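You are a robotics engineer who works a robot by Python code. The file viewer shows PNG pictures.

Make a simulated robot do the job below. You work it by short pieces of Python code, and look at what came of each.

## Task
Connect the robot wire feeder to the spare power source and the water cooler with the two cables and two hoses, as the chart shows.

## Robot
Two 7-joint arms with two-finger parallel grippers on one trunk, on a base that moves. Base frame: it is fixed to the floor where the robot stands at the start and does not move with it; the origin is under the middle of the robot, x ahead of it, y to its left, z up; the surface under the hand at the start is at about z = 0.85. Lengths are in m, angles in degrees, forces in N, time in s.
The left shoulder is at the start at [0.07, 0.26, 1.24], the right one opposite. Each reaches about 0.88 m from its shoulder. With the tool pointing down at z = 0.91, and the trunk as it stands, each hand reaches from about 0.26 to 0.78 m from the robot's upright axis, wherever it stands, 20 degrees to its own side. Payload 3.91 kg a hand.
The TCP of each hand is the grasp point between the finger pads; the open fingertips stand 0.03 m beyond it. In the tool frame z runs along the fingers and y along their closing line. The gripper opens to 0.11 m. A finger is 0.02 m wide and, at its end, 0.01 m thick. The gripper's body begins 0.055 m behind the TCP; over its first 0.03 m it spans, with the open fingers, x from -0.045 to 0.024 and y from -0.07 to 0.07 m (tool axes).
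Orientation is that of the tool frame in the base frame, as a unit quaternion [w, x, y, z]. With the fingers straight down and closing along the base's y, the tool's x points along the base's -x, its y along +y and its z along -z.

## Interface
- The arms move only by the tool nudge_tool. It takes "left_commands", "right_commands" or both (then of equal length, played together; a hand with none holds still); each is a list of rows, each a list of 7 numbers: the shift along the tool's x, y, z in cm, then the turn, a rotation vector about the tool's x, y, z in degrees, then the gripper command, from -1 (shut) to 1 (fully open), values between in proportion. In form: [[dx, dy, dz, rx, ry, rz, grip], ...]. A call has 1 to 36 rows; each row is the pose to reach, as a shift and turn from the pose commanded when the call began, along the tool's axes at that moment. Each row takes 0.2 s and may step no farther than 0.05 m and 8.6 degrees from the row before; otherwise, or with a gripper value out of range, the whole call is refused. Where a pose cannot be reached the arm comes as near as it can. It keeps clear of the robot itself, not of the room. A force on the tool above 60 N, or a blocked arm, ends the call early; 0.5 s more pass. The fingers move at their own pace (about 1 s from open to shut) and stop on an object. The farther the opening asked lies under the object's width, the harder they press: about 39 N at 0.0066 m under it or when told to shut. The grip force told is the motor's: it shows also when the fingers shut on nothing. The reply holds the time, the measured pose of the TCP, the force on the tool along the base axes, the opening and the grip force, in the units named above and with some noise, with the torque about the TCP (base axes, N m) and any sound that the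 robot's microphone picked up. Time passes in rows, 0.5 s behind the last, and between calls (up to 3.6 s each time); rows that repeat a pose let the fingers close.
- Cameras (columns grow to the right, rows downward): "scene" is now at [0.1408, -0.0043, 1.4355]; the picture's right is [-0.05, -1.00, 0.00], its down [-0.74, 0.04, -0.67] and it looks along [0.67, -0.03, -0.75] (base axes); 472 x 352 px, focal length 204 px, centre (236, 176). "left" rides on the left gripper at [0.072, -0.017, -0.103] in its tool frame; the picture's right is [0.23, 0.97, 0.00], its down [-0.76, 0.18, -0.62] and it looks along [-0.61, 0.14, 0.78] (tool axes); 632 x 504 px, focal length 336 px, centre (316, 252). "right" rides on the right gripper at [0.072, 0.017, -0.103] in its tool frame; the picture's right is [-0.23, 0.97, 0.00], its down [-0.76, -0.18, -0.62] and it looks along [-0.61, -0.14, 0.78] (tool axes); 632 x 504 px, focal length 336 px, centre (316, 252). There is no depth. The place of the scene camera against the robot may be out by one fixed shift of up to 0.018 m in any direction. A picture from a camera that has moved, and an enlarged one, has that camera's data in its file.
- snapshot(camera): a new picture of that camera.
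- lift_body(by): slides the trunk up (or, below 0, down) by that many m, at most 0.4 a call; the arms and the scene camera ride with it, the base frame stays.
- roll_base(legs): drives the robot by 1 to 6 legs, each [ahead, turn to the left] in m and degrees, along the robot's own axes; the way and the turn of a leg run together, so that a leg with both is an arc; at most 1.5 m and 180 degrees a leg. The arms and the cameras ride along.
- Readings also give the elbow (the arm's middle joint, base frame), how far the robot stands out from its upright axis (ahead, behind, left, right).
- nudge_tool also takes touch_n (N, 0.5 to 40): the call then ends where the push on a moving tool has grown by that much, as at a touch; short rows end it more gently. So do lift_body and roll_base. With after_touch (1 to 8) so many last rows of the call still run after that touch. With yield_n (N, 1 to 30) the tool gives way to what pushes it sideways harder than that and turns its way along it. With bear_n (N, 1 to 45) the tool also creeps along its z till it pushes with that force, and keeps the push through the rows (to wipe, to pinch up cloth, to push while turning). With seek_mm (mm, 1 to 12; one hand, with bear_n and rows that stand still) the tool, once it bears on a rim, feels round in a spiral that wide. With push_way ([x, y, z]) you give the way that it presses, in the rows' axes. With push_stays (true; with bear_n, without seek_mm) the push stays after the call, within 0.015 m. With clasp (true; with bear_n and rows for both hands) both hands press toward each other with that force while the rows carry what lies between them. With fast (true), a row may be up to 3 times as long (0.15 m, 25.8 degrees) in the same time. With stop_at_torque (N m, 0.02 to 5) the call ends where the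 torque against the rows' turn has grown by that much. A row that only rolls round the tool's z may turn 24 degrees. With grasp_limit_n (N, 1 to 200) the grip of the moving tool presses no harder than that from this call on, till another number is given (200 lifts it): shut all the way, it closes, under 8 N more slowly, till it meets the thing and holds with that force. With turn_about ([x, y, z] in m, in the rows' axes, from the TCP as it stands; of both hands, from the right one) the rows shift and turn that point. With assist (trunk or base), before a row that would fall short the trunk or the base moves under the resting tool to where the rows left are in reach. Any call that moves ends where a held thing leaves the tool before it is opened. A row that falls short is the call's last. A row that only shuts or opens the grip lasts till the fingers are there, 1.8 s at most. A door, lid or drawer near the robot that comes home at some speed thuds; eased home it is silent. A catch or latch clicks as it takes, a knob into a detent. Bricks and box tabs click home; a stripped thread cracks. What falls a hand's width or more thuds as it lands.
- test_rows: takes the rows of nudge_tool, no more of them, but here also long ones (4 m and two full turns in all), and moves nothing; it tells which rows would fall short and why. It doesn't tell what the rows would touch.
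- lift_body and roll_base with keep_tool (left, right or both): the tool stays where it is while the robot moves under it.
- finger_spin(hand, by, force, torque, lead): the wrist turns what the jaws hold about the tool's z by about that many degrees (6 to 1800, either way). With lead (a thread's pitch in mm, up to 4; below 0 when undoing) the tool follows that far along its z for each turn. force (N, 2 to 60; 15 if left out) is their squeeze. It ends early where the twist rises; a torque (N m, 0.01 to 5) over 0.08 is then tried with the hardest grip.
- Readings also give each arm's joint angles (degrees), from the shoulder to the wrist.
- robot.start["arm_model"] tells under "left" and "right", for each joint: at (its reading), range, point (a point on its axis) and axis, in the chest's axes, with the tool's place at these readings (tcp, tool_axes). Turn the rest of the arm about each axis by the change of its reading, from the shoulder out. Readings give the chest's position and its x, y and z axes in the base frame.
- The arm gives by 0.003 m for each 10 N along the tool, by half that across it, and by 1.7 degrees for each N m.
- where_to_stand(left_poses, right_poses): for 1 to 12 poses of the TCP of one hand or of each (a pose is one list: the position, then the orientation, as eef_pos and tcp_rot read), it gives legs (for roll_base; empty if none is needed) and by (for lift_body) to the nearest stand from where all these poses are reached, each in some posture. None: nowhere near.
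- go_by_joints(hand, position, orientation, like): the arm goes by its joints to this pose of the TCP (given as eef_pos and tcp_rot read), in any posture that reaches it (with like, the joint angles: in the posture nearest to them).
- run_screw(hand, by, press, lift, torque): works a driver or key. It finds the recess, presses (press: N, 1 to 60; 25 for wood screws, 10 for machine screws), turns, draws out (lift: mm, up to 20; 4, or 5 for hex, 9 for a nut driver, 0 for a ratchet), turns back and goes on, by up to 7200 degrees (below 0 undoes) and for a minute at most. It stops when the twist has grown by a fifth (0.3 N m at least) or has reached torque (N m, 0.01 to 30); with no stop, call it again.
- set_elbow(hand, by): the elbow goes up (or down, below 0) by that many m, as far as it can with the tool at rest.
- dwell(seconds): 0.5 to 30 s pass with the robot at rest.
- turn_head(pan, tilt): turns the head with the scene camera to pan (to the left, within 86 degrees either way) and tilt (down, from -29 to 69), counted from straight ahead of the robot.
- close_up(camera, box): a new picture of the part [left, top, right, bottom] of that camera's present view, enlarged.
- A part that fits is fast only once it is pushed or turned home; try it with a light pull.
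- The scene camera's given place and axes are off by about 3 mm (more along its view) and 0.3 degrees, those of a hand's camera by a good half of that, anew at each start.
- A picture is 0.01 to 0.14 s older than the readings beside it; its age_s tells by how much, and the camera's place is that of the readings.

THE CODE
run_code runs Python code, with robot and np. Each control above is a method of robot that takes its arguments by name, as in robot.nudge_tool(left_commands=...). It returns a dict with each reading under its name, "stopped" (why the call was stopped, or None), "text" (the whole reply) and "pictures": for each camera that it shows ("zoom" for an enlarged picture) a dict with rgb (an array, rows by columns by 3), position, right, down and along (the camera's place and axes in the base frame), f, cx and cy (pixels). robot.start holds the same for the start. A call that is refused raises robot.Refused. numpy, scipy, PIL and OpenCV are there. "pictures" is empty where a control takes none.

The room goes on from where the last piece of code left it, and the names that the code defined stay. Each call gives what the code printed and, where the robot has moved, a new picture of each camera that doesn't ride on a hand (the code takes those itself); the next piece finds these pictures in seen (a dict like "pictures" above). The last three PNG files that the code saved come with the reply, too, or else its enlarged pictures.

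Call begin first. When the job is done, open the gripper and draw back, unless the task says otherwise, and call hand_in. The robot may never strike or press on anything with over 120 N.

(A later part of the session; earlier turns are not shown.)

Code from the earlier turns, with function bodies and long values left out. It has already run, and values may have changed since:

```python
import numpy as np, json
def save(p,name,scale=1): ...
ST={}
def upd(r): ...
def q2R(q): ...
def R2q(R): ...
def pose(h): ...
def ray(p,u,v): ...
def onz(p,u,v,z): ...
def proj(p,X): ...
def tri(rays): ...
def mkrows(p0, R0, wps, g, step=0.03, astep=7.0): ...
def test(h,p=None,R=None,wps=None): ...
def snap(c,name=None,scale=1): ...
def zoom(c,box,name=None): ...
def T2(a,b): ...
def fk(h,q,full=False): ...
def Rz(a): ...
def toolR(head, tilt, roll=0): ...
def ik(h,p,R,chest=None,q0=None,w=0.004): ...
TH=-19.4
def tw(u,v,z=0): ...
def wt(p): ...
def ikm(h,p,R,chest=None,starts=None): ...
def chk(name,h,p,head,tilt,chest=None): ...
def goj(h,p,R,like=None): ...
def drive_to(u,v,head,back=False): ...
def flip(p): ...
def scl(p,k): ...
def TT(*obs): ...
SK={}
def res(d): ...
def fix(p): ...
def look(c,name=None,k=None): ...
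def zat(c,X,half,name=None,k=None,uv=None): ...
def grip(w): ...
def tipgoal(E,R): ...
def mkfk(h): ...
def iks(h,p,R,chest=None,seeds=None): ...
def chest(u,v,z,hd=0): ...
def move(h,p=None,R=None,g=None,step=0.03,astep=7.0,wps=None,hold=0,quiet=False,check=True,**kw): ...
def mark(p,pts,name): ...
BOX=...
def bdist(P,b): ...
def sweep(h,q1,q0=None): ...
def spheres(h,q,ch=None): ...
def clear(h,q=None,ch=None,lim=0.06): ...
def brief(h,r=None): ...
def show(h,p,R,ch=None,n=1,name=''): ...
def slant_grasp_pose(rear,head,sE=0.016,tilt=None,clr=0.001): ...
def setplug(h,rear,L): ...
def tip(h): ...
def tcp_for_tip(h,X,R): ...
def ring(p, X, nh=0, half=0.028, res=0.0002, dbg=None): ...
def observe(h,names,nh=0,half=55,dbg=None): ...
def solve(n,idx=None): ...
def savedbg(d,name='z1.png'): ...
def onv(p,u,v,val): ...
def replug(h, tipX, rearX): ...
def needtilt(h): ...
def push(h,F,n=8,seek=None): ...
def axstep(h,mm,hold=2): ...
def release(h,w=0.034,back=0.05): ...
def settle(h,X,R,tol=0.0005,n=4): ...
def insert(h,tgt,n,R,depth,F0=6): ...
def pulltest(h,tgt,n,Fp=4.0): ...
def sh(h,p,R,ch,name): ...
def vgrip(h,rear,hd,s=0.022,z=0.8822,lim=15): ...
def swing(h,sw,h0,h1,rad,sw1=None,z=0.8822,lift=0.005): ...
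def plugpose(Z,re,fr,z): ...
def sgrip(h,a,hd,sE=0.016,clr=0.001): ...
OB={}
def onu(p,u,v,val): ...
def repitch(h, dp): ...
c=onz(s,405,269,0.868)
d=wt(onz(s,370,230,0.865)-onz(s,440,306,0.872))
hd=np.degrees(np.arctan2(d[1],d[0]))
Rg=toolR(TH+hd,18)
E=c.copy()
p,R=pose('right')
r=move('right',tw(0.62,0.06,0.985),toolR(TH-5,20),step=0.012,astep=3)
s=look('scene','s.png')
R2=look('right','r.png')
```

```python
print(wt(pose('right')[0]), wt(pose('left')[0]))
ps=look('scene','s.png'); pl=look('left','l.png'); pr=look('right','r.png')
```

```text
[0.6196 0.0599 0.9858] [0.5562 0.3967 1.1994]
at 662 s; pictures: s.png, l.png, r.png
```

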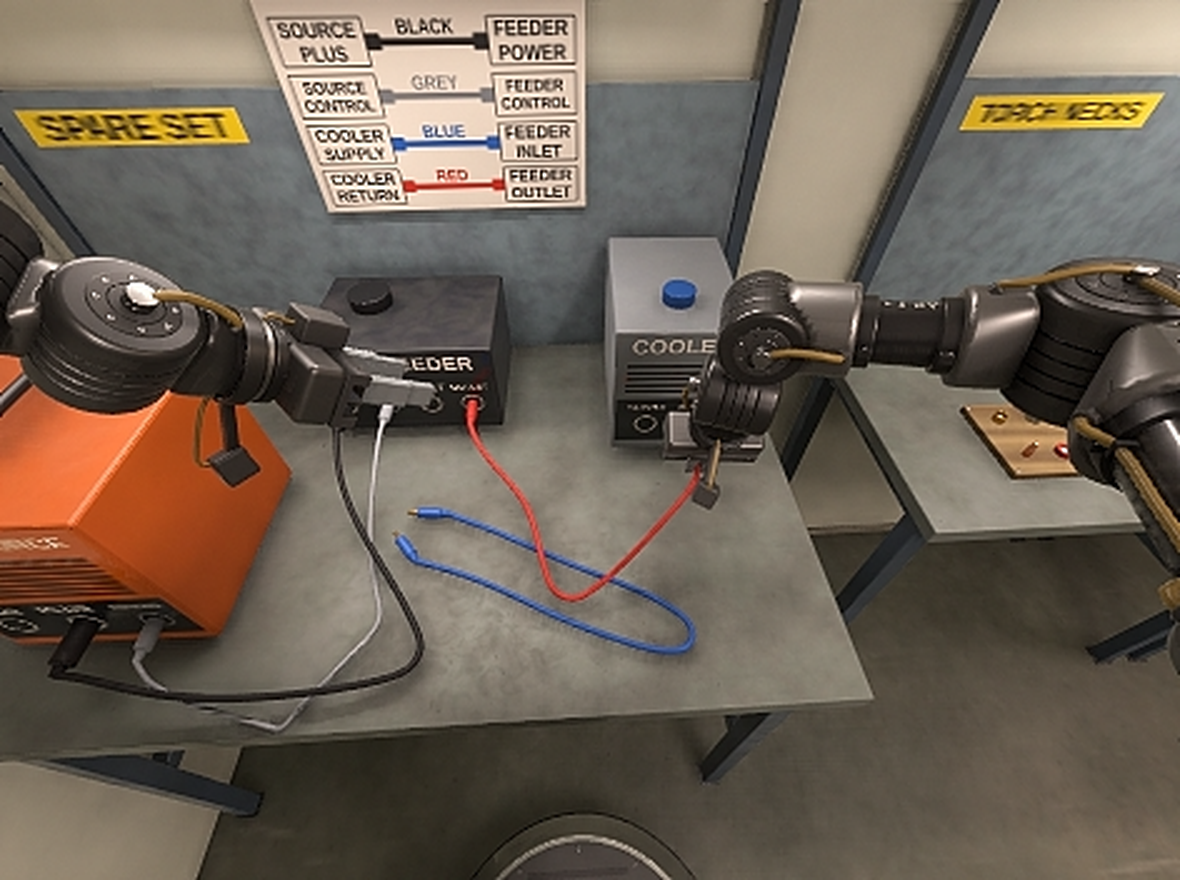

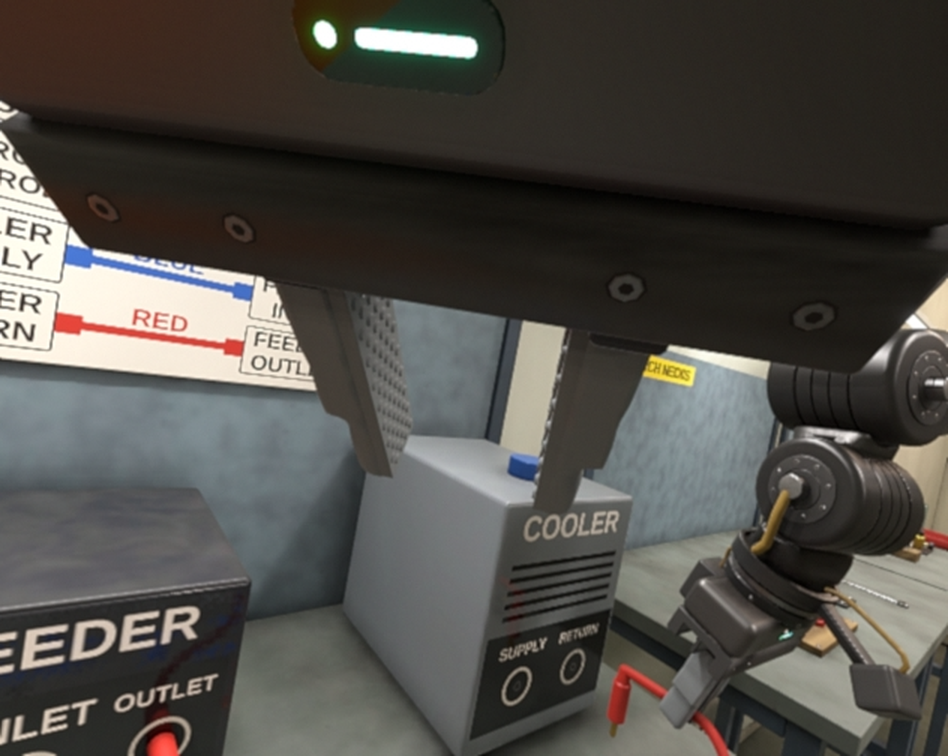

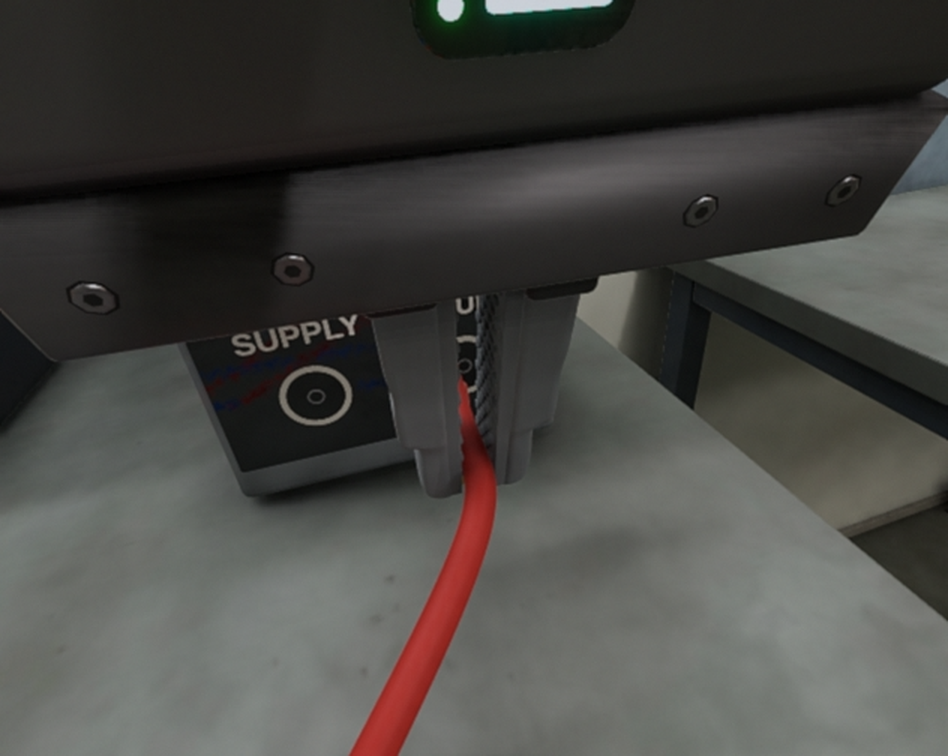

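```python
p,R=pose('right')
r=move('right',p+[0,0,-0.03],R,step=0.008,touch_n=3)
z=zat('left',tw(0.65,0.06,0.90),70,'z1.png')
```

```text
right t 663.5 tcp(uv) [0.6194 0.0602 0.9558] head -4.9 tilt 20.0 roll 0.2 F(uv) [ 0.5  0.8 -0.6] T [-0.03, -0.04, -0.11] open 0.0073 gf 32.2 J [86, 26, -102, 98, -71, -25, 166] el [ 0.47 -0.15  1.27]
at 665 s; pictures: scene, z1.png
```

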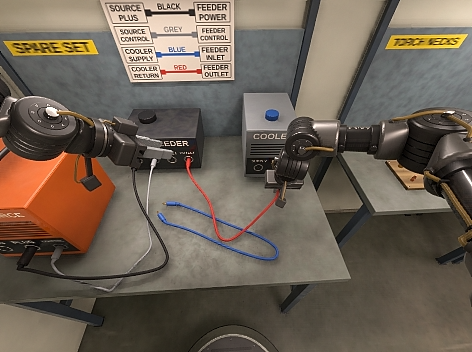

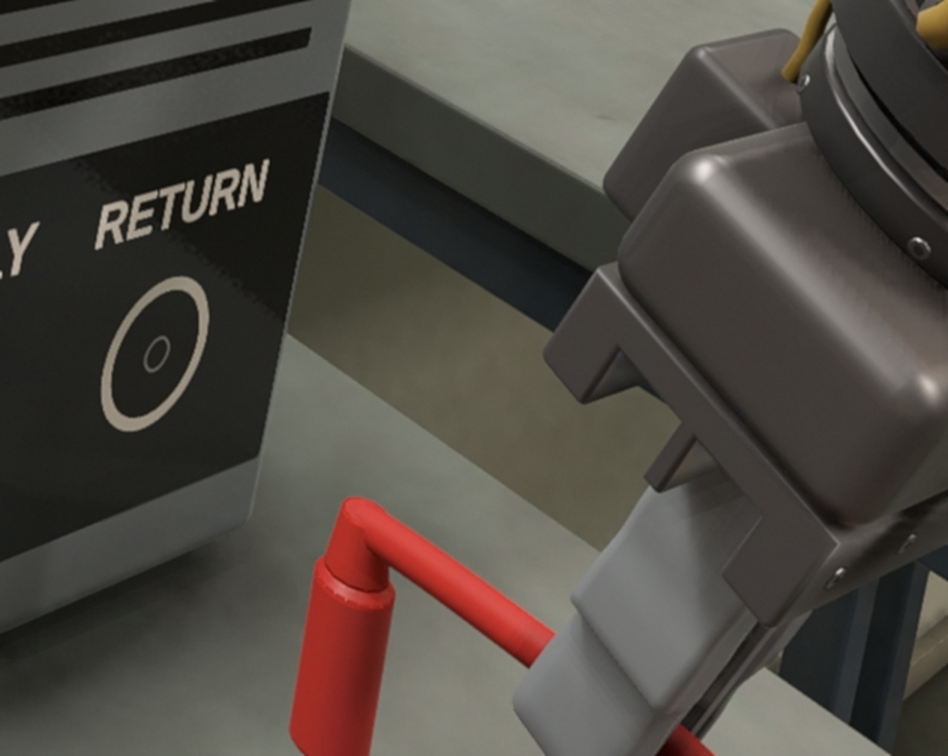

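```python
r=move('left',tw(0.57,0.37,1.13),toolR(TH-48,35))
z=zat('left',tw(0.65,0.06,0.89),80,'z1.png')
z2=zat('scene',tw(0.65,0.06,0.89),50,'z2.png')
```

```text
left t 666.5 tcp(uv) [0.5695 0.3702 1.1295] head -47.7 tilt 34.9 roll -0.0 F(uv) [-0.2  0.   0.2] T [-0.01, 0.0, 0.01] open 0.0394 gf 0.2 J [102, 38, -96, 123, -58, -13, 127] el [0.43 0.71 1.36]
at 668 s; pictures: scene, z1.png, z2.png
```

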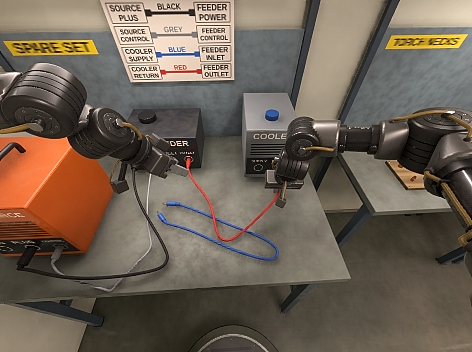

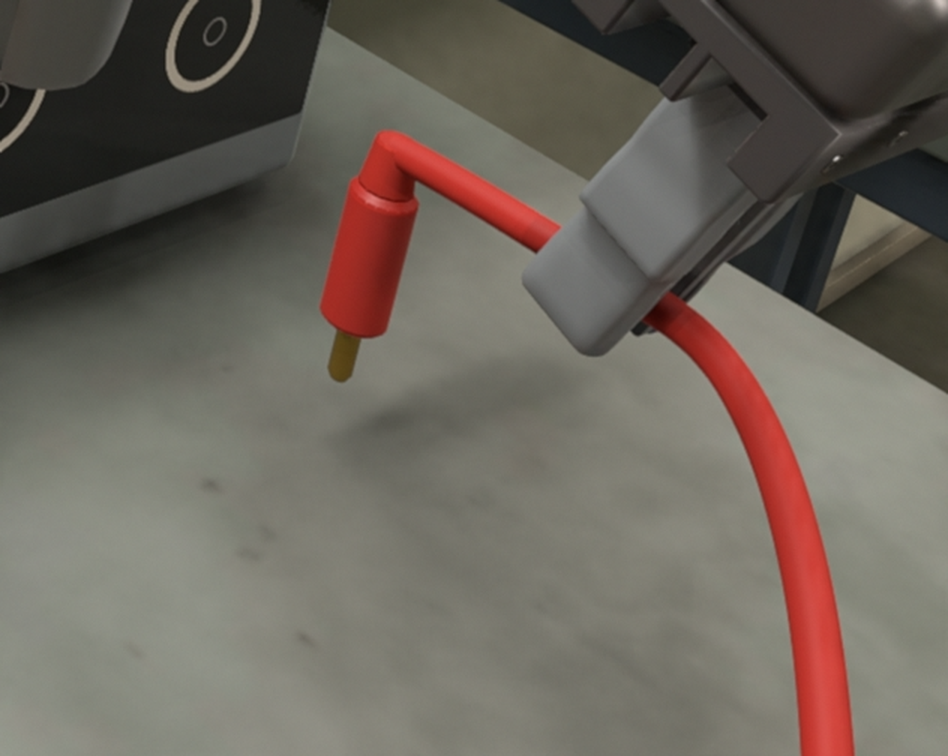

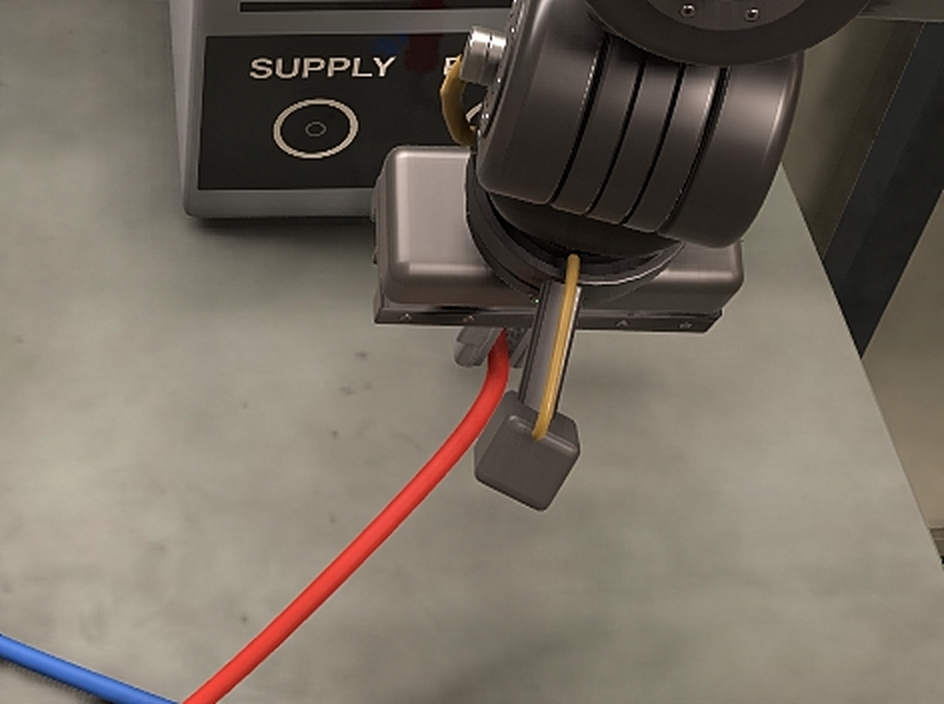

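```python
for vv in (0.05,0.06,0.07):
    print(vv, wt(onv(z,340,381,vv)), wt(onv(z,388,142,vv)), wt(onv(z,550,240,vv)))
```

```text
0.05 [0.6849 0.05   0.8596] [0.6887 0.05   0.9251] [0.6466 0.05   0.926 ]
0.06 [0.6797 0.06   0.8675] [0.6834 0.06   0.9314] [0.6423 0.06   0.9322]
0.07 [0.6745 0.07   0.8754] [0.6781 0.07   0.9376] [0.6381 0.07   0.9384]
at 668 s; pictures: none, as the robot has not moved
```

```python
p,R=pose('right'); f=Rz(TH-3)[:,0]
p1=p+[0,0,-0.0185]
wps=[(p1,R)]
for th in (10,20,32,45):
    t=np.radians(th); wps.append((p1-f*0.064*np.sin(t)+np.array([0,0,-0.062*(1-np.cos(t))-0.001]),R))
r=move('right',wps=wps,step=0.005,touch_n=4)
z=zat('left',tw(0.63,0.06,0.88),80,'z1.png')
```

```text
right t 672.0 tcp(uv) [0.5761 0.0632 0.9176] head -5.3 tilt 19.9 roll 0.0 F(uv) [-0.5  1.2  0.2] T [-0.02, -0.02, -0.1] open 0.0073 gf 32.1 J [81, 26, -104, 105, -72, -32, 171] el [ 0.46 -0.16  1.24]
at 672 s; pictures: scene, z1.png
```

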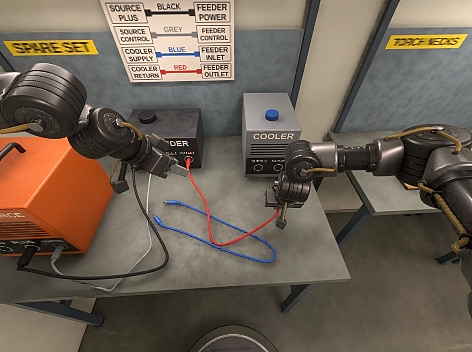

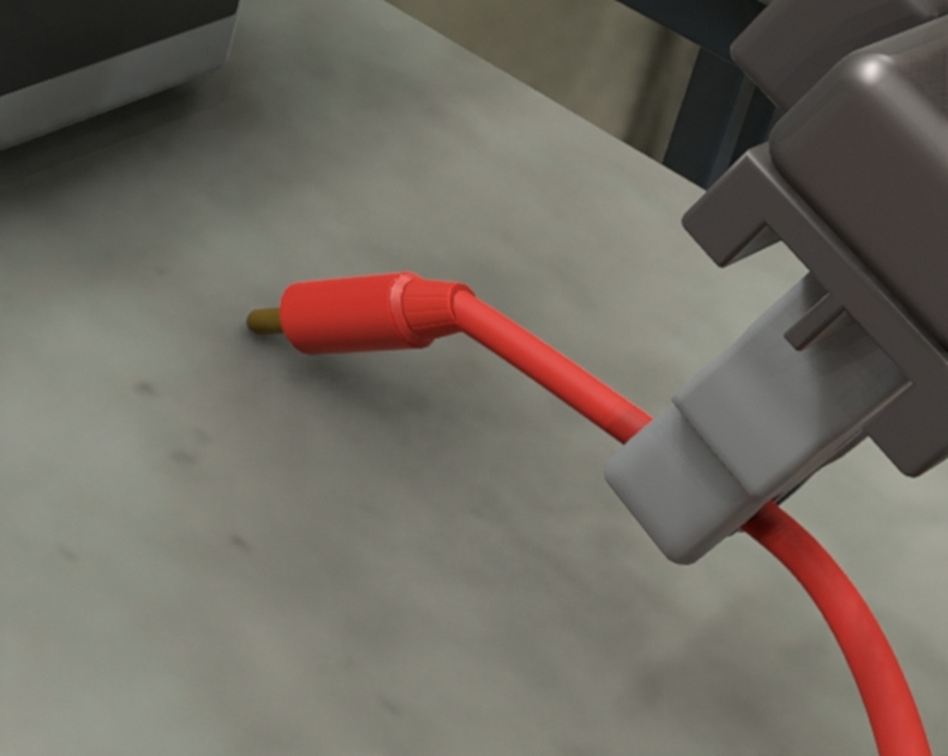

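```python
p,R=pose('right'); f=Rz(TH-3)[:,0]
print(robot.start['arm_model']['right']['joints'][6] if 'joints' in robot.start['arm_model']['right'] else robot.start['arm_model']['right'].keys())
tgt=p-f*0.02; tgt[2]=0.8845
wps=[(p-f*0.011+[0,0,-0.014],R),(tgt,R)]
try:
    r=move('right',wps=wps,step=0.005,touch_n=4)
except Exception as e:
    print(e)
z=zat('left',tw(0.62,0.06,0.87),80,'z1.png')
```

```text
dict_keys(['at', 'range', 'point', 'axis', 'slides', 'tcp', 'tool_axes'])
right t 674.4 tcp(uv) [0.5555 0.0628 0.8856] head -5.3 tilt 19.9 roll 0.0 F(uv) [ 0.7  0.2 -0.2] T [0.01, 0.01, -0.13] open 0.0073 gf 32.3 J [77, 26, -106, 105, -69, -37, 172] el [ 0.46 -0.15  1.22]
at 674 s; pictures: scene, z1.png
```

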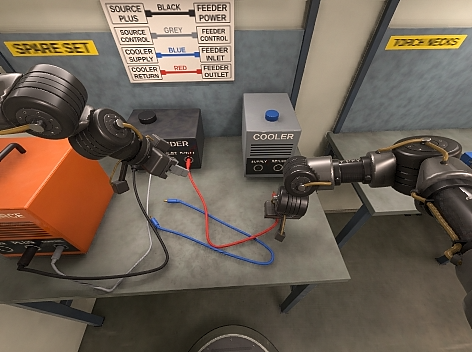

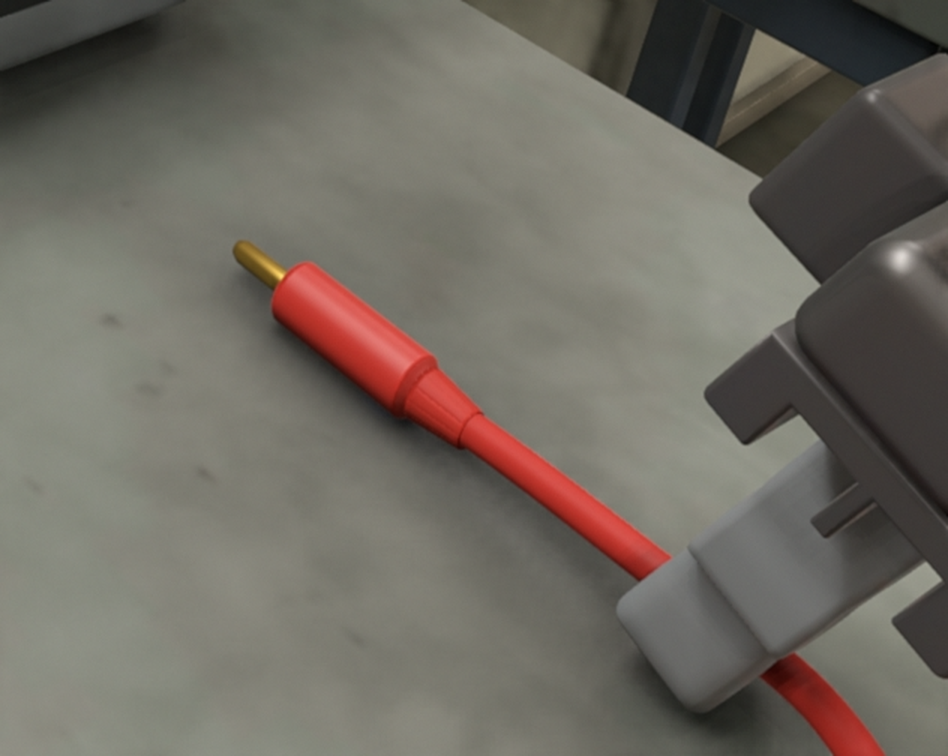

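```python
print(robot.start['arm_model']['right']['range'])
for w in (0.013,0.020,0.032):
    r=move('right',g=grip(w),hold=1)
z=zat('left',tw(0.62,0.06,0.87),80,'z1.png')
```

```text
[[-66.0, 170.0], [-23.0, 147.0], [-147.0, 147.0], [2.0, 144.0], [-84.0, 84.0], [-115.0, 115.0], [-172.0, 172.0]]
right t 675.6 tcp(uv) [0.5556 0.0631 0.8858] head -5.5 tilt 19.9 roll 0.0 F(uv) [ 1.3  0.7 -0.3] T [0.03, -0.03, -0.09] open 0.011 gf 5.2 J [77, 26, -106, 105, -69, -36, 172] el [ 0.45 -0.15  1.22]
  > right_mean force: [0.61, 0.12, -0.28]
right t 676.5 tcp(uv) [0.5555 0.0629 0.8852] head -5.1 tilt 19.9 roll 0.1 F(uv) [0.2 1.1 0.6] T [-0.03, -0.03, -0.08] open 0.02 gf 0.5 J [77, 26, -106, 105, -68, -36, 171] el [ 0.46 -0.15  1.21]
  > right_mean force: [0.42, 0.25, -0.16]
right t 677.2 tcp(uv) [0.555  0.0629 0.8856] head -5.2 tilt 19.9 roll 0.1 F(uv) [ 0.3  0.4 -0.3] T [0.0, 0.0, -0.04] open 0.032 gf 0.1 J [77, 26, -106, 105, -68, -36, 171] el [ 0.46 -0.15  1.22]
  > right_mean force: [0.32, -0.19, 0.16]
at 677 s; pictures: scene, z1.png
```

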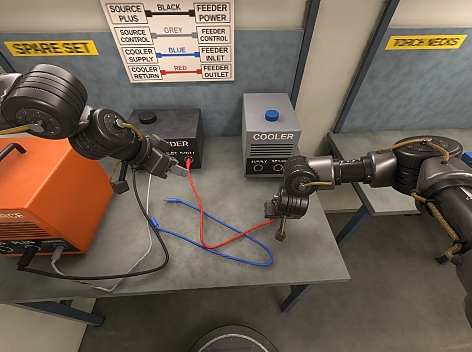

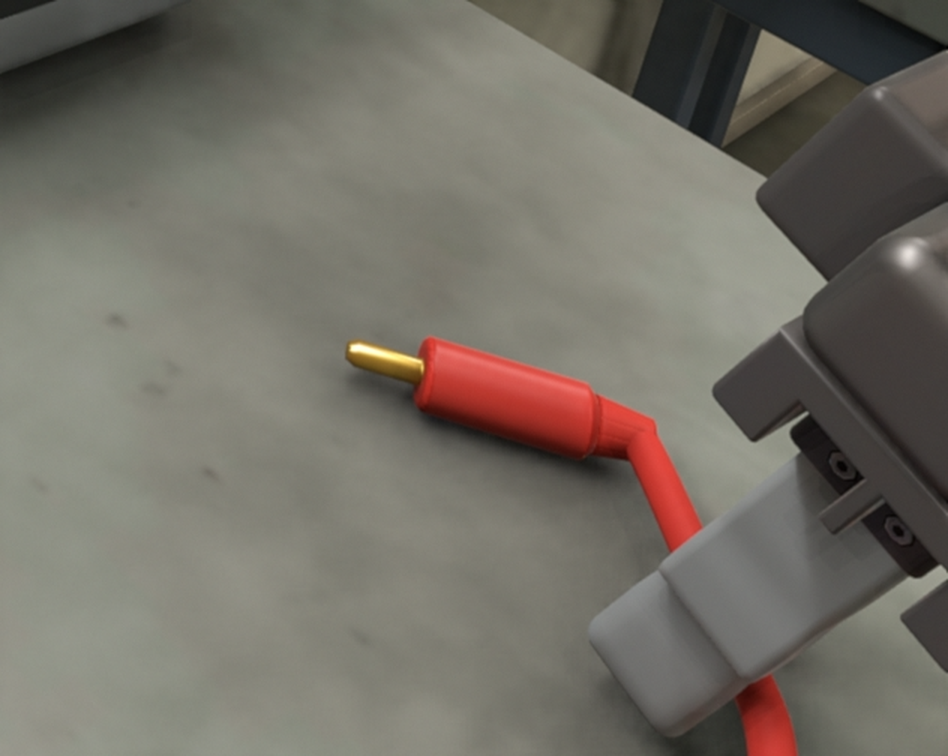

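```python
for w in (0.045,0.06):
    r=move('right',g=grip(w),hold=1,quiet=True)
p,R=pose('right')
r=move('right',p+[0,0,0.03],R,step=0.006)
r=move('right',p+[0,0,0.08],R,step=0.02)
z=zat('left',tw(0.60,0.04,0.86),80,'z1.png')
pr=look('right','r.png'); ps=look('scene','s.png')
```

```text
right t 680.3 tcp(uv) [0.5563 0.0633 0.9144] head -5.3 tilt 19.8 roll 0.2 F(uv) [-0.1  0.1 -0.7] T [0.0, 0.0, 0.02] open 0.0598 gf 0.0 J [72, 28, -90, 108, -84, -38, 173] el [ 0.45 -0.16  1.19]
Traceback (most recent call last):
  File "code146", line 5, in <module>
    r=move('right',p+[0,0,0.08],R,step=0.02)
  File "code25", line 15, in move
    if 'every row is in reach' not in t: raise Exception(t)
                                         ^^^^^^^^^^^^^^^^^^
Exception: right hand would fall short: row 1, 2, 3 (row 1: joint 5, 7 at its end (1 is at the shoulder); short by 0.015 m and 0.0 degrees; another posture of the arm reaches the last pose; with assist the robot looks for a place from which the rows are in reach)
at 681 s; pictures: scene
```

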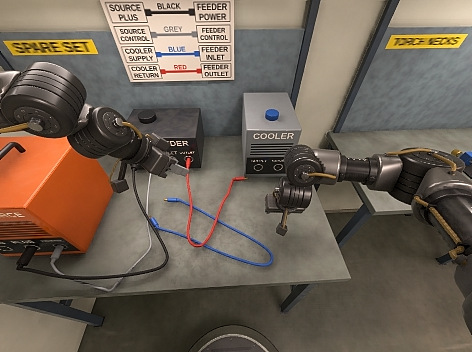

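```python
ps=look('scene','s.png'); z=zat('scene',tw(0.70,0.17,0.86),55,'z1.png'); pl=look('left','l.png')
```

```text
at 681 s; pictures: s.png, z1.png, l.png
```

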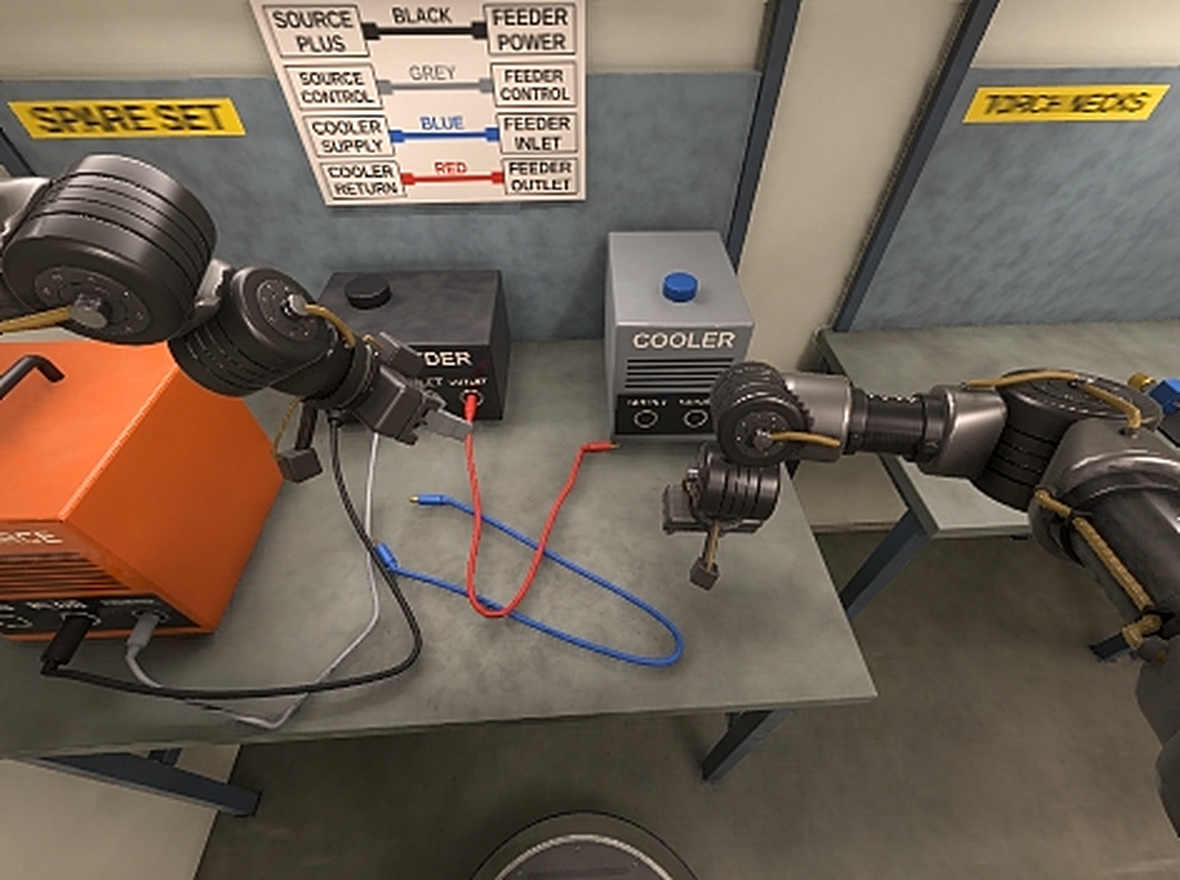

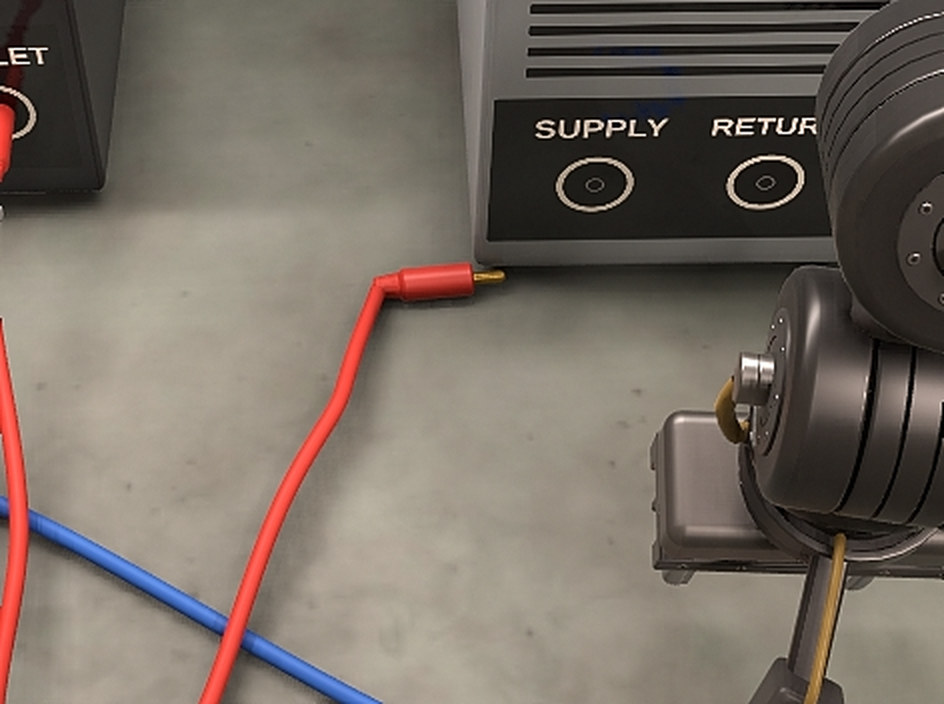

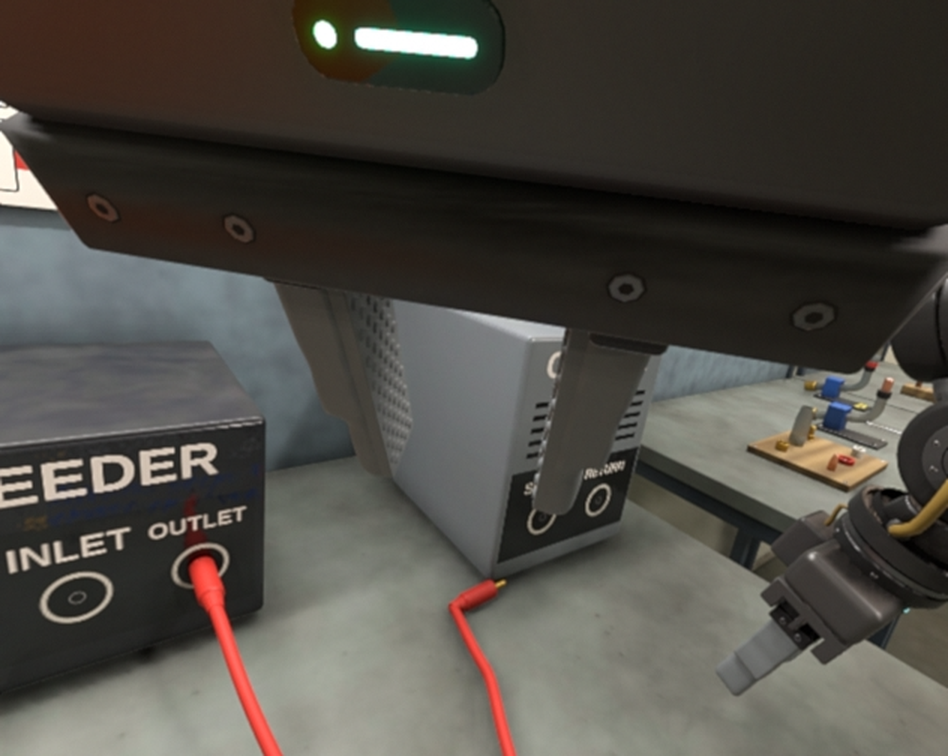

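```python
a,hd=plugpose(z,(400,284),(473,279),0.858)
print(ST['robot x, y, heading'], wt(np.array([*ST['robot x, y, heading'][:2],0])))
print({k:v for k,v in ST.items() if 'chest' in k or 'stands' in k})
```

```text
rear [0.7456 0.2011 0.858 ] len 0.0356 head -88.1
[0.1278, 0.2209, -19.7] [0.0472 0.2508 0.    ]
{'stands out': [0.562, 0.284, 0.534, 0.469], 'chest position': [0.1266, 0.2203, 1.2994], 'chest axes': [[0.9411, -0.3382, -0.0003], [0.3382, 0.9411, 0.0], [0.0003, -0.0001, 1.0]]}
at 681 s; pictures: none, as the robot has not moved
```

```python
pg,Rg=slant_grasp_pose(a,hd)
def inspose(S,hdn,roll=0):
    R=toolR(TH+hdn,32,roll); return np.array(S)-Rz(TH+hdn)[:,0]*0.034-R[:,2]*0.026,R
for ch in [(0.047,0.25,1.30,0),(0.047,0.25,1.30,-25),(0.047,0.25,1.30,-40),(0.047,0.10,1.30,0),(0.047,0.0,1.30,0),(0.047,0.1,1.30,-20),(0.047,0.1,1.38,-20)]:
    c=chest(*ch); print(ch)
    show('left',pg,Rg,c,name=' grip')
    show('left',*inspose(SK['RETURN'],-3),c,name=' ret')
    show('left',*inspose(SK['RETURN'],-3,-15),c,name=' ret-15')
    show('left',*inspose(SK['SUPPLY'],-3),c,name=' sup')
    show('right',pg,Rg,c,name=' grip')
    show('right',*inspose(SK['RETURN'],-3),c,name=' ret')
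```

```text
(0.047, 0.25, 1.3, 0)
 grip left none
 ret left none
 ret-15 left none
 sup left none
 grip right none
 ret right m27 [ 79.  28. -98.  85. -57. -35. 141.] el [ 0.46 -0.16  1.23] {'cooler': ('block', 0.041)}
(0.047, 0.25, 1.3, -25)
 grip left m42 [  76.   35. -105.   66.  -36.   14.   63.] el [0.59 0.49 1.21] {'feeder': ('w6', 0.027), 'cooler': ('block', 0.032)}
 ret left m13 [ 67.   1. -65.  52. -71. -61. 141.] el [0.53 0.29 1.16] {'cooler': ('block', 0.041)}
 ret-15 left m23 [ 61.  11. -62.  69. -60. -57. 140.] el [0.54 0.36 1.13] {'cooler': ('block', 0.039)}
 sup left m14 [ 45.   6. -27.  74. -70. -89. 113.] el [0.49 0.36 1.05] {'cooler': ('block', 0.036)}
 grip right none
 ret right m2 [ 66. -10. -66.  42. -49. -43.  88.] el [ 0.35 -0.08  1.16] {'cooler': ('block', 0.041)}
(0.047, 0.25, 1.3, -40)
 grip left m47 [ 66.  60. -93.  83. -37.   6.  63.] el [0.62 0.52 1.21] {'feeder': ('w6', 0.027), 'cooler': ('block', 0.032)}
 ret left m8 [  98.   11. -139.   83.  -55.  -17. -158.] el [0.59 0.2  1.33] {'cooler': ('block', 0.041)}
 ret-15 left m18 [ 31.  12. -10.  91. -53. -86. 102.] el [0.48 0.32 1.  ] {'cooler': ('block', 0.039)}
 sup left m8 [ 100.   23. -139.   96.  -55.  -26. -159.] el [0.62 0.27 1.34] {'cooler': ('block', 0.036)}
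 grip right none
 ret right none
(0.047, 0.1, 1.3, 0)
 grip left m14 [  77.    2. -132.   26.  -23.   50.   62.] el [0.48 0.35 1.2 ] {'feeder': ('w6', 0.027), 'cooler': ('block', 0.032)}
 ret left m2 [ 61. -10. -59.  52. -54. -64. 106.] el [0.45 0.27 1.13] {'cooler': ('block', 0.041)}
 ret-15 left m11 [ 69.  -1. -81.  62. -51. -38. 132.] el [0.47 0.33 1.17] {'cooler': ('block', 0.039)}
 sup left m14 [ 68.   2. -74.  63. -64. -50. 127.] el [0.47 0.35 1.16] {'cooler': ('block', 0.036)}
 grip right none
 ret right m19 [  81.    7. -100.   72.  -62.  -35.  153.] el [ 0.49 -0.18  1.23] {'cooler': ('block', 0.041)}
(0.047, 0.0, 1.3, 0)
 grip left m18 [  76.    9. -129.   21.  -32.   57.   47.] el [0.48 0.29 1.19] {'feeder': ('w6', 0.027), 'cooler': ('block', 0.032)}
 ret left m17 [ 68.   5. -75.  67. -66. -50. 130.] el [0.47 0.27 1.16] {'cooler': ('block', 0.041)}
 ret-15 left m26 [ 70.  14. -83.  76. -52. -36. 134.] el [0.47 0.32 1.17] {'cooler': ('block', 0.039)}
 sup left m27 [  81.   15. -102.   78.  -56.  -33.  143.] el [0.48 0.33 1.24] {'cooler': ('block', 0.036)}
 grip right none
 ret right m6 [ 63.  -6. -62.  55. -62. -63. 121.] el [ 0.45 -0.19  1.14] {'cooler': ('block', 0.041)}
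(0.047, 0.1, 1.3, -20)
 grip left m42 [  74.   43. -101.   66.  -42.   20.   49.] el [0.55 0.45 1.21] {'feeder': ('w6', 0.027), 'cooler': ('block', 0.032)}
 ret left m12 [ 39.   4. -19.  81. -70. -92. 103.] el [0.45 0.25 1.03] {'cooler': ('block', 0.041)}
 ret-15 left m21 [ 62.  27. -70.  89. -63. -49. 150.] el [0.55 0.35 1.14] {'cooler': ('block', 0.039)}
 sup left m11 [ 26.  11. -20.  98.   0. -93.  36.] el [0.4  0.31 0.98] {'cooler': ('block', 0.036)}
 grip right none
 ret right none
(0.047, 0.1, 1.38, -20)
 grip left m47 [  65.   36. -100.   50.  -37.   24.   42.] el [0.54 0.41 1.24] {'feeder': ('w6', 0.027), 'cooler': ('block', 0.032)}
 ret left m27 [ 46.  15. -52.  73. -54. -70. 115.] el [0.49 0.3  1.14] {'cooler': ('block', 0.041)}
 ret-15 left m38 [ 54.  26. -72.  81. -44. -49. 132.] el [0.52 0.35 1.18] {'cooler': ('block', 0.039)}
 sup left m31 [ 35.  22. -36.  84. -52. -73. 101.] el [0.46 0.36 1.1 ] {'cooler': ('block', 0.036)}
 grip right none
 ret right none
at 681 s; pictures: none, as the robot has not moved
```

```python
p,R=pose('right')
wps=[(p+[0,0,0.01],toolR(TH+8,22)),(tw(0.55,0.03,1.0),toolR(TH+25,30)),(tw(0.50,-0.05,1.10),toolR(TH+35,35))]
r=move('right',wps=wps,g=grip(0.04))
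for ch in [(0.06,0.05,1.38,-10),(0.06,0.05,1.36,0),(0.06,0.0,1.38,0),(0.06,0.1,1.38,-10)]:
    c=chest(*ch); print(ch)
    show('left',pg,Rg,c,name=' grip')
    show('left',*inspose(SK['RETURN'],-3),c,name=' ret')
    show('left',*inspose(SK['SUPPLY'],-3),c,name=' sup')
    show('left',*inspose(tw(0.824,0.463,0.916),-1),c,name=' inlet')
    show('left',*slant_grasp_pose(tw(0.56,0.47,0.858),30),c,name=' b2')
    show('right',*inspose(SK['SUPPLY'],-3),c,name=' sup')
    show('right',tw(0.62,-0.16,1.0),toolR(TH+60,40),c,name=' view')
```

```text
right t 683.3 tcp(uv) [ 0.4995 -0.048   1.1004] head 34.9 tilt 35.2 roll -0.2 F(uv) [ 0.  -0.1  0.1] T [0.04, 0.02, 0.02] open 0.0397 gf 0.2 J [93, 68, -87, 138, -64, -15, 122] el [ 0.28 -0.35  1.31]
(0.06, 0.05, 1.38, -10)
 grip left m34 [  69.   23. -113.   38.  -33.   36.   43.] el [0.52 0.36 1.24] {'feeder': ('w6', 0.027), 'cooler': ('block', 0.032)}
 ret left m24 [ 58.  12. -74.  70. -56. -57. 128.] el [0.5  0.29 1.19] {'cooler': ('block', 0.041)}
 sup left m32 [ 43.  20. -50.  80. -52. -66. 104.] el [0.45 0.35 1.13] {'cooler': ('block', 0.036)}
 inlet left m53 [ 65.  55. -94.  68. -31. -15. 106.] el [0.44 0.54 1.28] {'feeder': ('block', 0.031)}
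 b2 left m40 [ -3.  53. -20. 104. -38. -63. 113.] el [0.24 0.58 1.14] {}
 sup right none
 view right m45 [ 73.  33. -98.  88. -34.  -0.  69.] el [ 0.37 -0.45  1.28] {}
(0.06, 0.05, 1.36, 0)
 grip left m9 [ 58.  -3.  32.  11. -10. -72. -94.] el [0.46 0.31 1.18] {'feeder': ('w6', 0.027), 'cooler': ('block', 0.032)}
 ret left m11 [ 59.  -1. -71.  59. -51. -57. 113.] el [0.46 0.27 1.17] {'cooler': ('block', 0.041)}
 sup left m22 [ 61.  10. -76.  69. -54. -51. 120.] el [0.46 0.35 1.18] {'cooler': ('block', 0.036)}
 inlet left m49 [ 72.  39. -98.  57. -35. -11. 105.] el [0.43 0.52 1.26] {'feeder': ('block', 0.031)}
 b2 left m35 [ 10.  40. -18. 101. -48. -69. 102.] el [0.21 0.54 1.07] {}
 sup right m2 [ 55. -10. -63.  48. -37. -65.  98.] el [ 0.44 -0.12  1.16] {'cooler': ('block', 0.036)}
 view right m43 [ 67.  49. -86. 101. -39.  -6.  71.] el [ 0.38 -0.48  1.25] {}
(0.06, 0.0, 1.38, 0)
 grip left none
 ret left m18 [ 59.   6. -76.  64. -50. -53. 116.] el [0.46 0.27 1.19] {'cooler': ('block', 0.041)}
 sup left m29 [ 60.  17. -80.  72. -49. -47. 118.] el [0.46 0.34 1.2 ] {'cooler': ('block', 0.036)}
 inlet left m45 [  70.   38. -100.   47.  -32.   -2.  100.] el [0.42 0.47 1.27] {'feeder': ('block', 0.031)}
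 b2 left m48 [ 33.  58. -64.  95. -36. -51. 124.] el [0.26 0.57 1.2 ] {}
 sup right none
 view right m45 [ 64.  43. -85.  99. -39. -12.  72.] el [ 0.4  -0.49  1.25] {}
(0.06, 0.1, 1.38, -10)
 grip left m31 [  69.   19. -115.   38.  -31.   34.   48.] el [0.52 0.38 1.24] {'feeder': ('w6', 0.027), 'cooler': ('block', 0.032)}
 ret left m16 [ 55.   4. -67.  62. -50. -62. 116.] el [0.49 0.29 1.17] {'cooler': ('block', 0.041)}
 sup left m28 [ 57.  16. -74.  73. -56. -56. 127.] el [0.5  0.36 1.19] {'cooler': ('block', 0.036)}
 inlet left m51 [ 66.  51. -95.  72. -33. -20. 111.] el [0.46 0.58 1.27] {'feeder': ('block', 0.031)}
 b2 left m36 [ 15.  56. -45. 106. -46. -66. 136.] el [0.31 0.63 1.17] {}
 sup right none
 view right m49 [ 74.  38. -98.  86. -34.   5.  65.] el [ 0.35 -0.43  1.29] {}
at 683 s; pictures: scene
```

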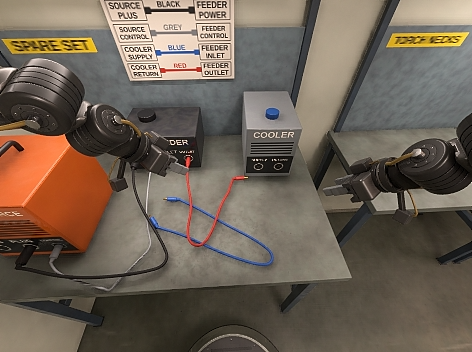

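```python
print({k:len(v) for k,v in OB.items()})
OB['SUPPLY']=[];OB['RETURN']=[]
pr=look('right','r.png')
dbg=[]
observe('right',['SUPPLY','RETURN'],-3,dbg=dbg)
savedbg(dbg)
r=upd(robot.turn_head(pan=-70,tilt=45)); ps=look('scene','s.png')
```

```text
{'OUTLET': 2, 'INLET': 2}
SUPPLY [0.762  0.1132 0.9138] r 0.0168 sc 52.1
RETURN [0.7569 0.031  0.9153] r 0.0168 sc 42.9
at 685 s; pictures: scene, r.png, z1.png, s.png
```

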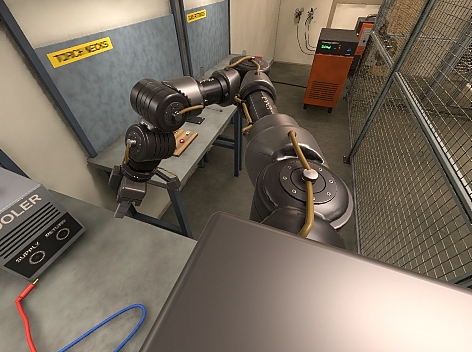

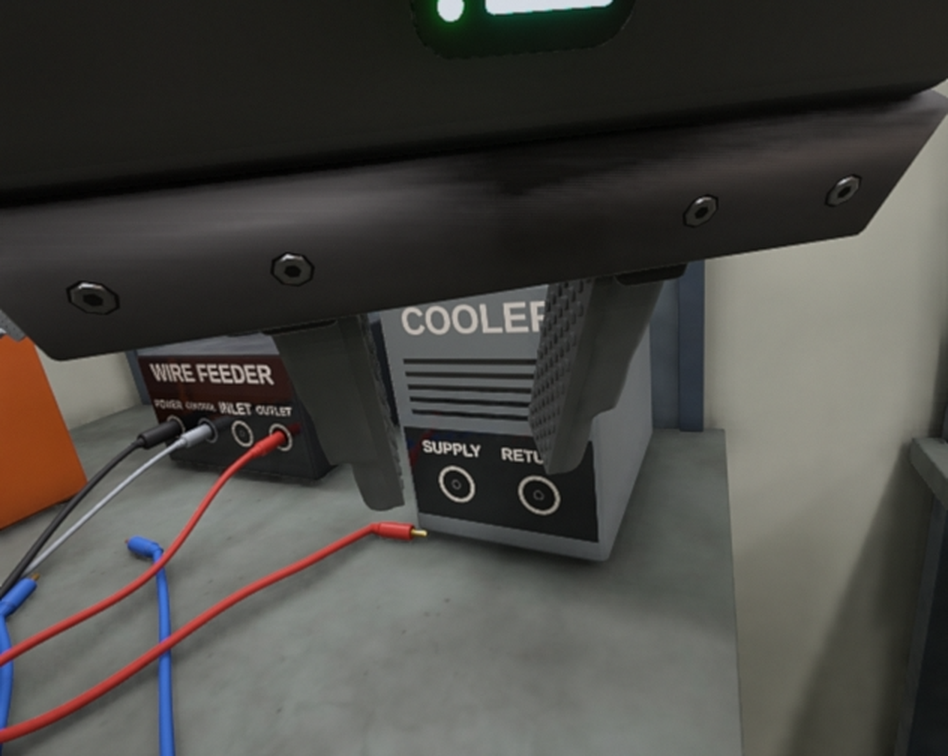

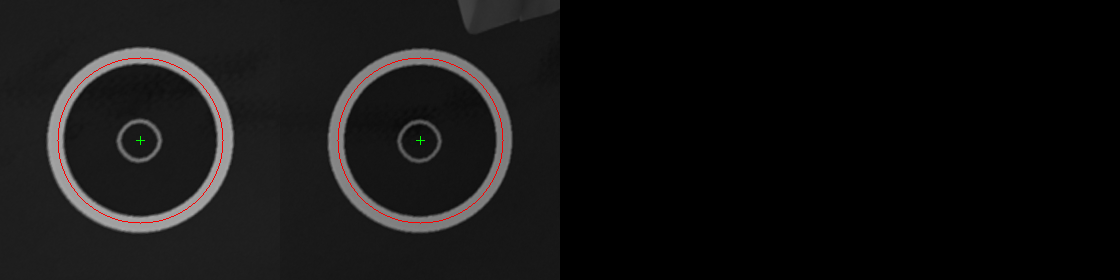

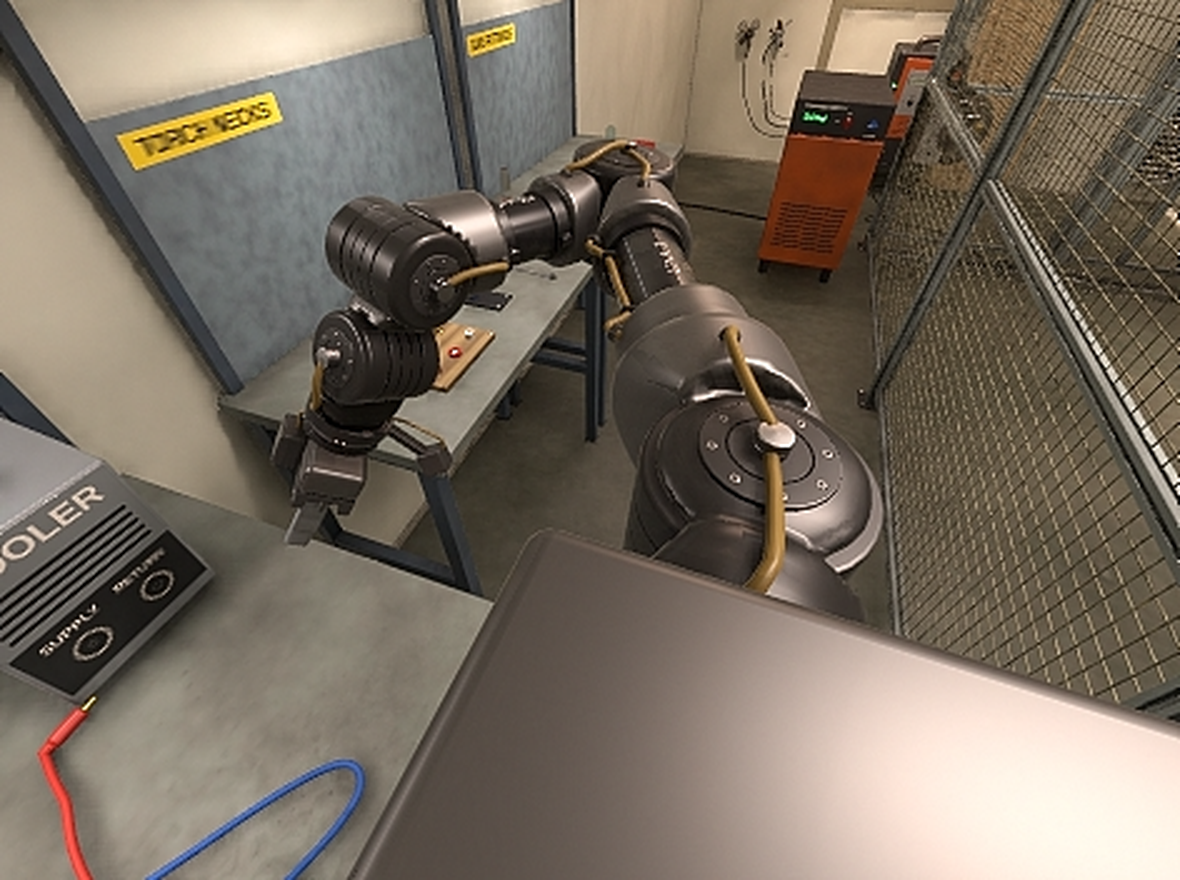

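```python
for px in [(866,402),(897,625),(880,470),(872,280),(592,440),(475,590)]:
    print(px, wt(onz(ps,*px,0.0)))
print(wt(onz(ps,447,476,0.85)), wt(onz(ps,220,402,0.85)))
print(BOX)
```

```text
(866, 402) [-0.4485 -1.9017  0.    ]
(897, 625) [-0.515 -0.826  0.   ]
(880, 470) [-0.4913 -1.486   0.    ]
(872, 280) [-0.5067 -3.1126  0.    ]
(592, 440) [ 0.6248 -1.262   0.    ]
(475, 590) [ 0.7505 -0.4961  0.    ]
[ 0.5436 -0.3002  0.85  ] [ 1.0561 -0.3173  0.85  ]
{'source': ((0.465, 0.74), (0.683, 0.945), (0.85, 1.115)), 'feeder': ((0.812, 1.03), (0.345, 0.65), (0.85, 1.04)), 'cooler': ((0.755, 1.03), (-0.02, 0.165), (0.85, 1.095)), 'table': ((0.34, 1.06), (-0.11, 1.09), (0.8, 0.85)), 'wall': ((-2, 2), (1.1, 2), (0, 3)), 'back': ((1.03, 2), (-2, 2), (0, 3)), 'handle': ((0.52, 0.68), (0.8, 0.83), (1.1, 1.16))}
at 685 s; pictures: none, as the robot has not moved
```

```python
upd(robot.turn_head(pan=10,tilt=50))
r=upd(robot.lift_body(by=0.08)); print(r.get('stopped'))
r=upd(robot.roll_base(legs=[[0,25],[-0.16,0],[0,-65],[0.2,0],[0,30]])); print(r.get('stopped'))
b=ST['robot x, y, heading']; print(wt(np.array([b[0],b[1],0])), b[2]-TH, ST['chest position'])
print(wt(pose('left')[0]),wt(pose('right')[0]))
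ps=look('scene','s.png')
```

```text
None
None
[0.0509 0.0536 0.    ] -10.700000000000003 [0.0676, 0.0334, 1.374]
[0.5892 0.0763 1.2099] [ 0.4442 -0.3218  1.18  ]
at 697 s; pictures: scene, s.png
```

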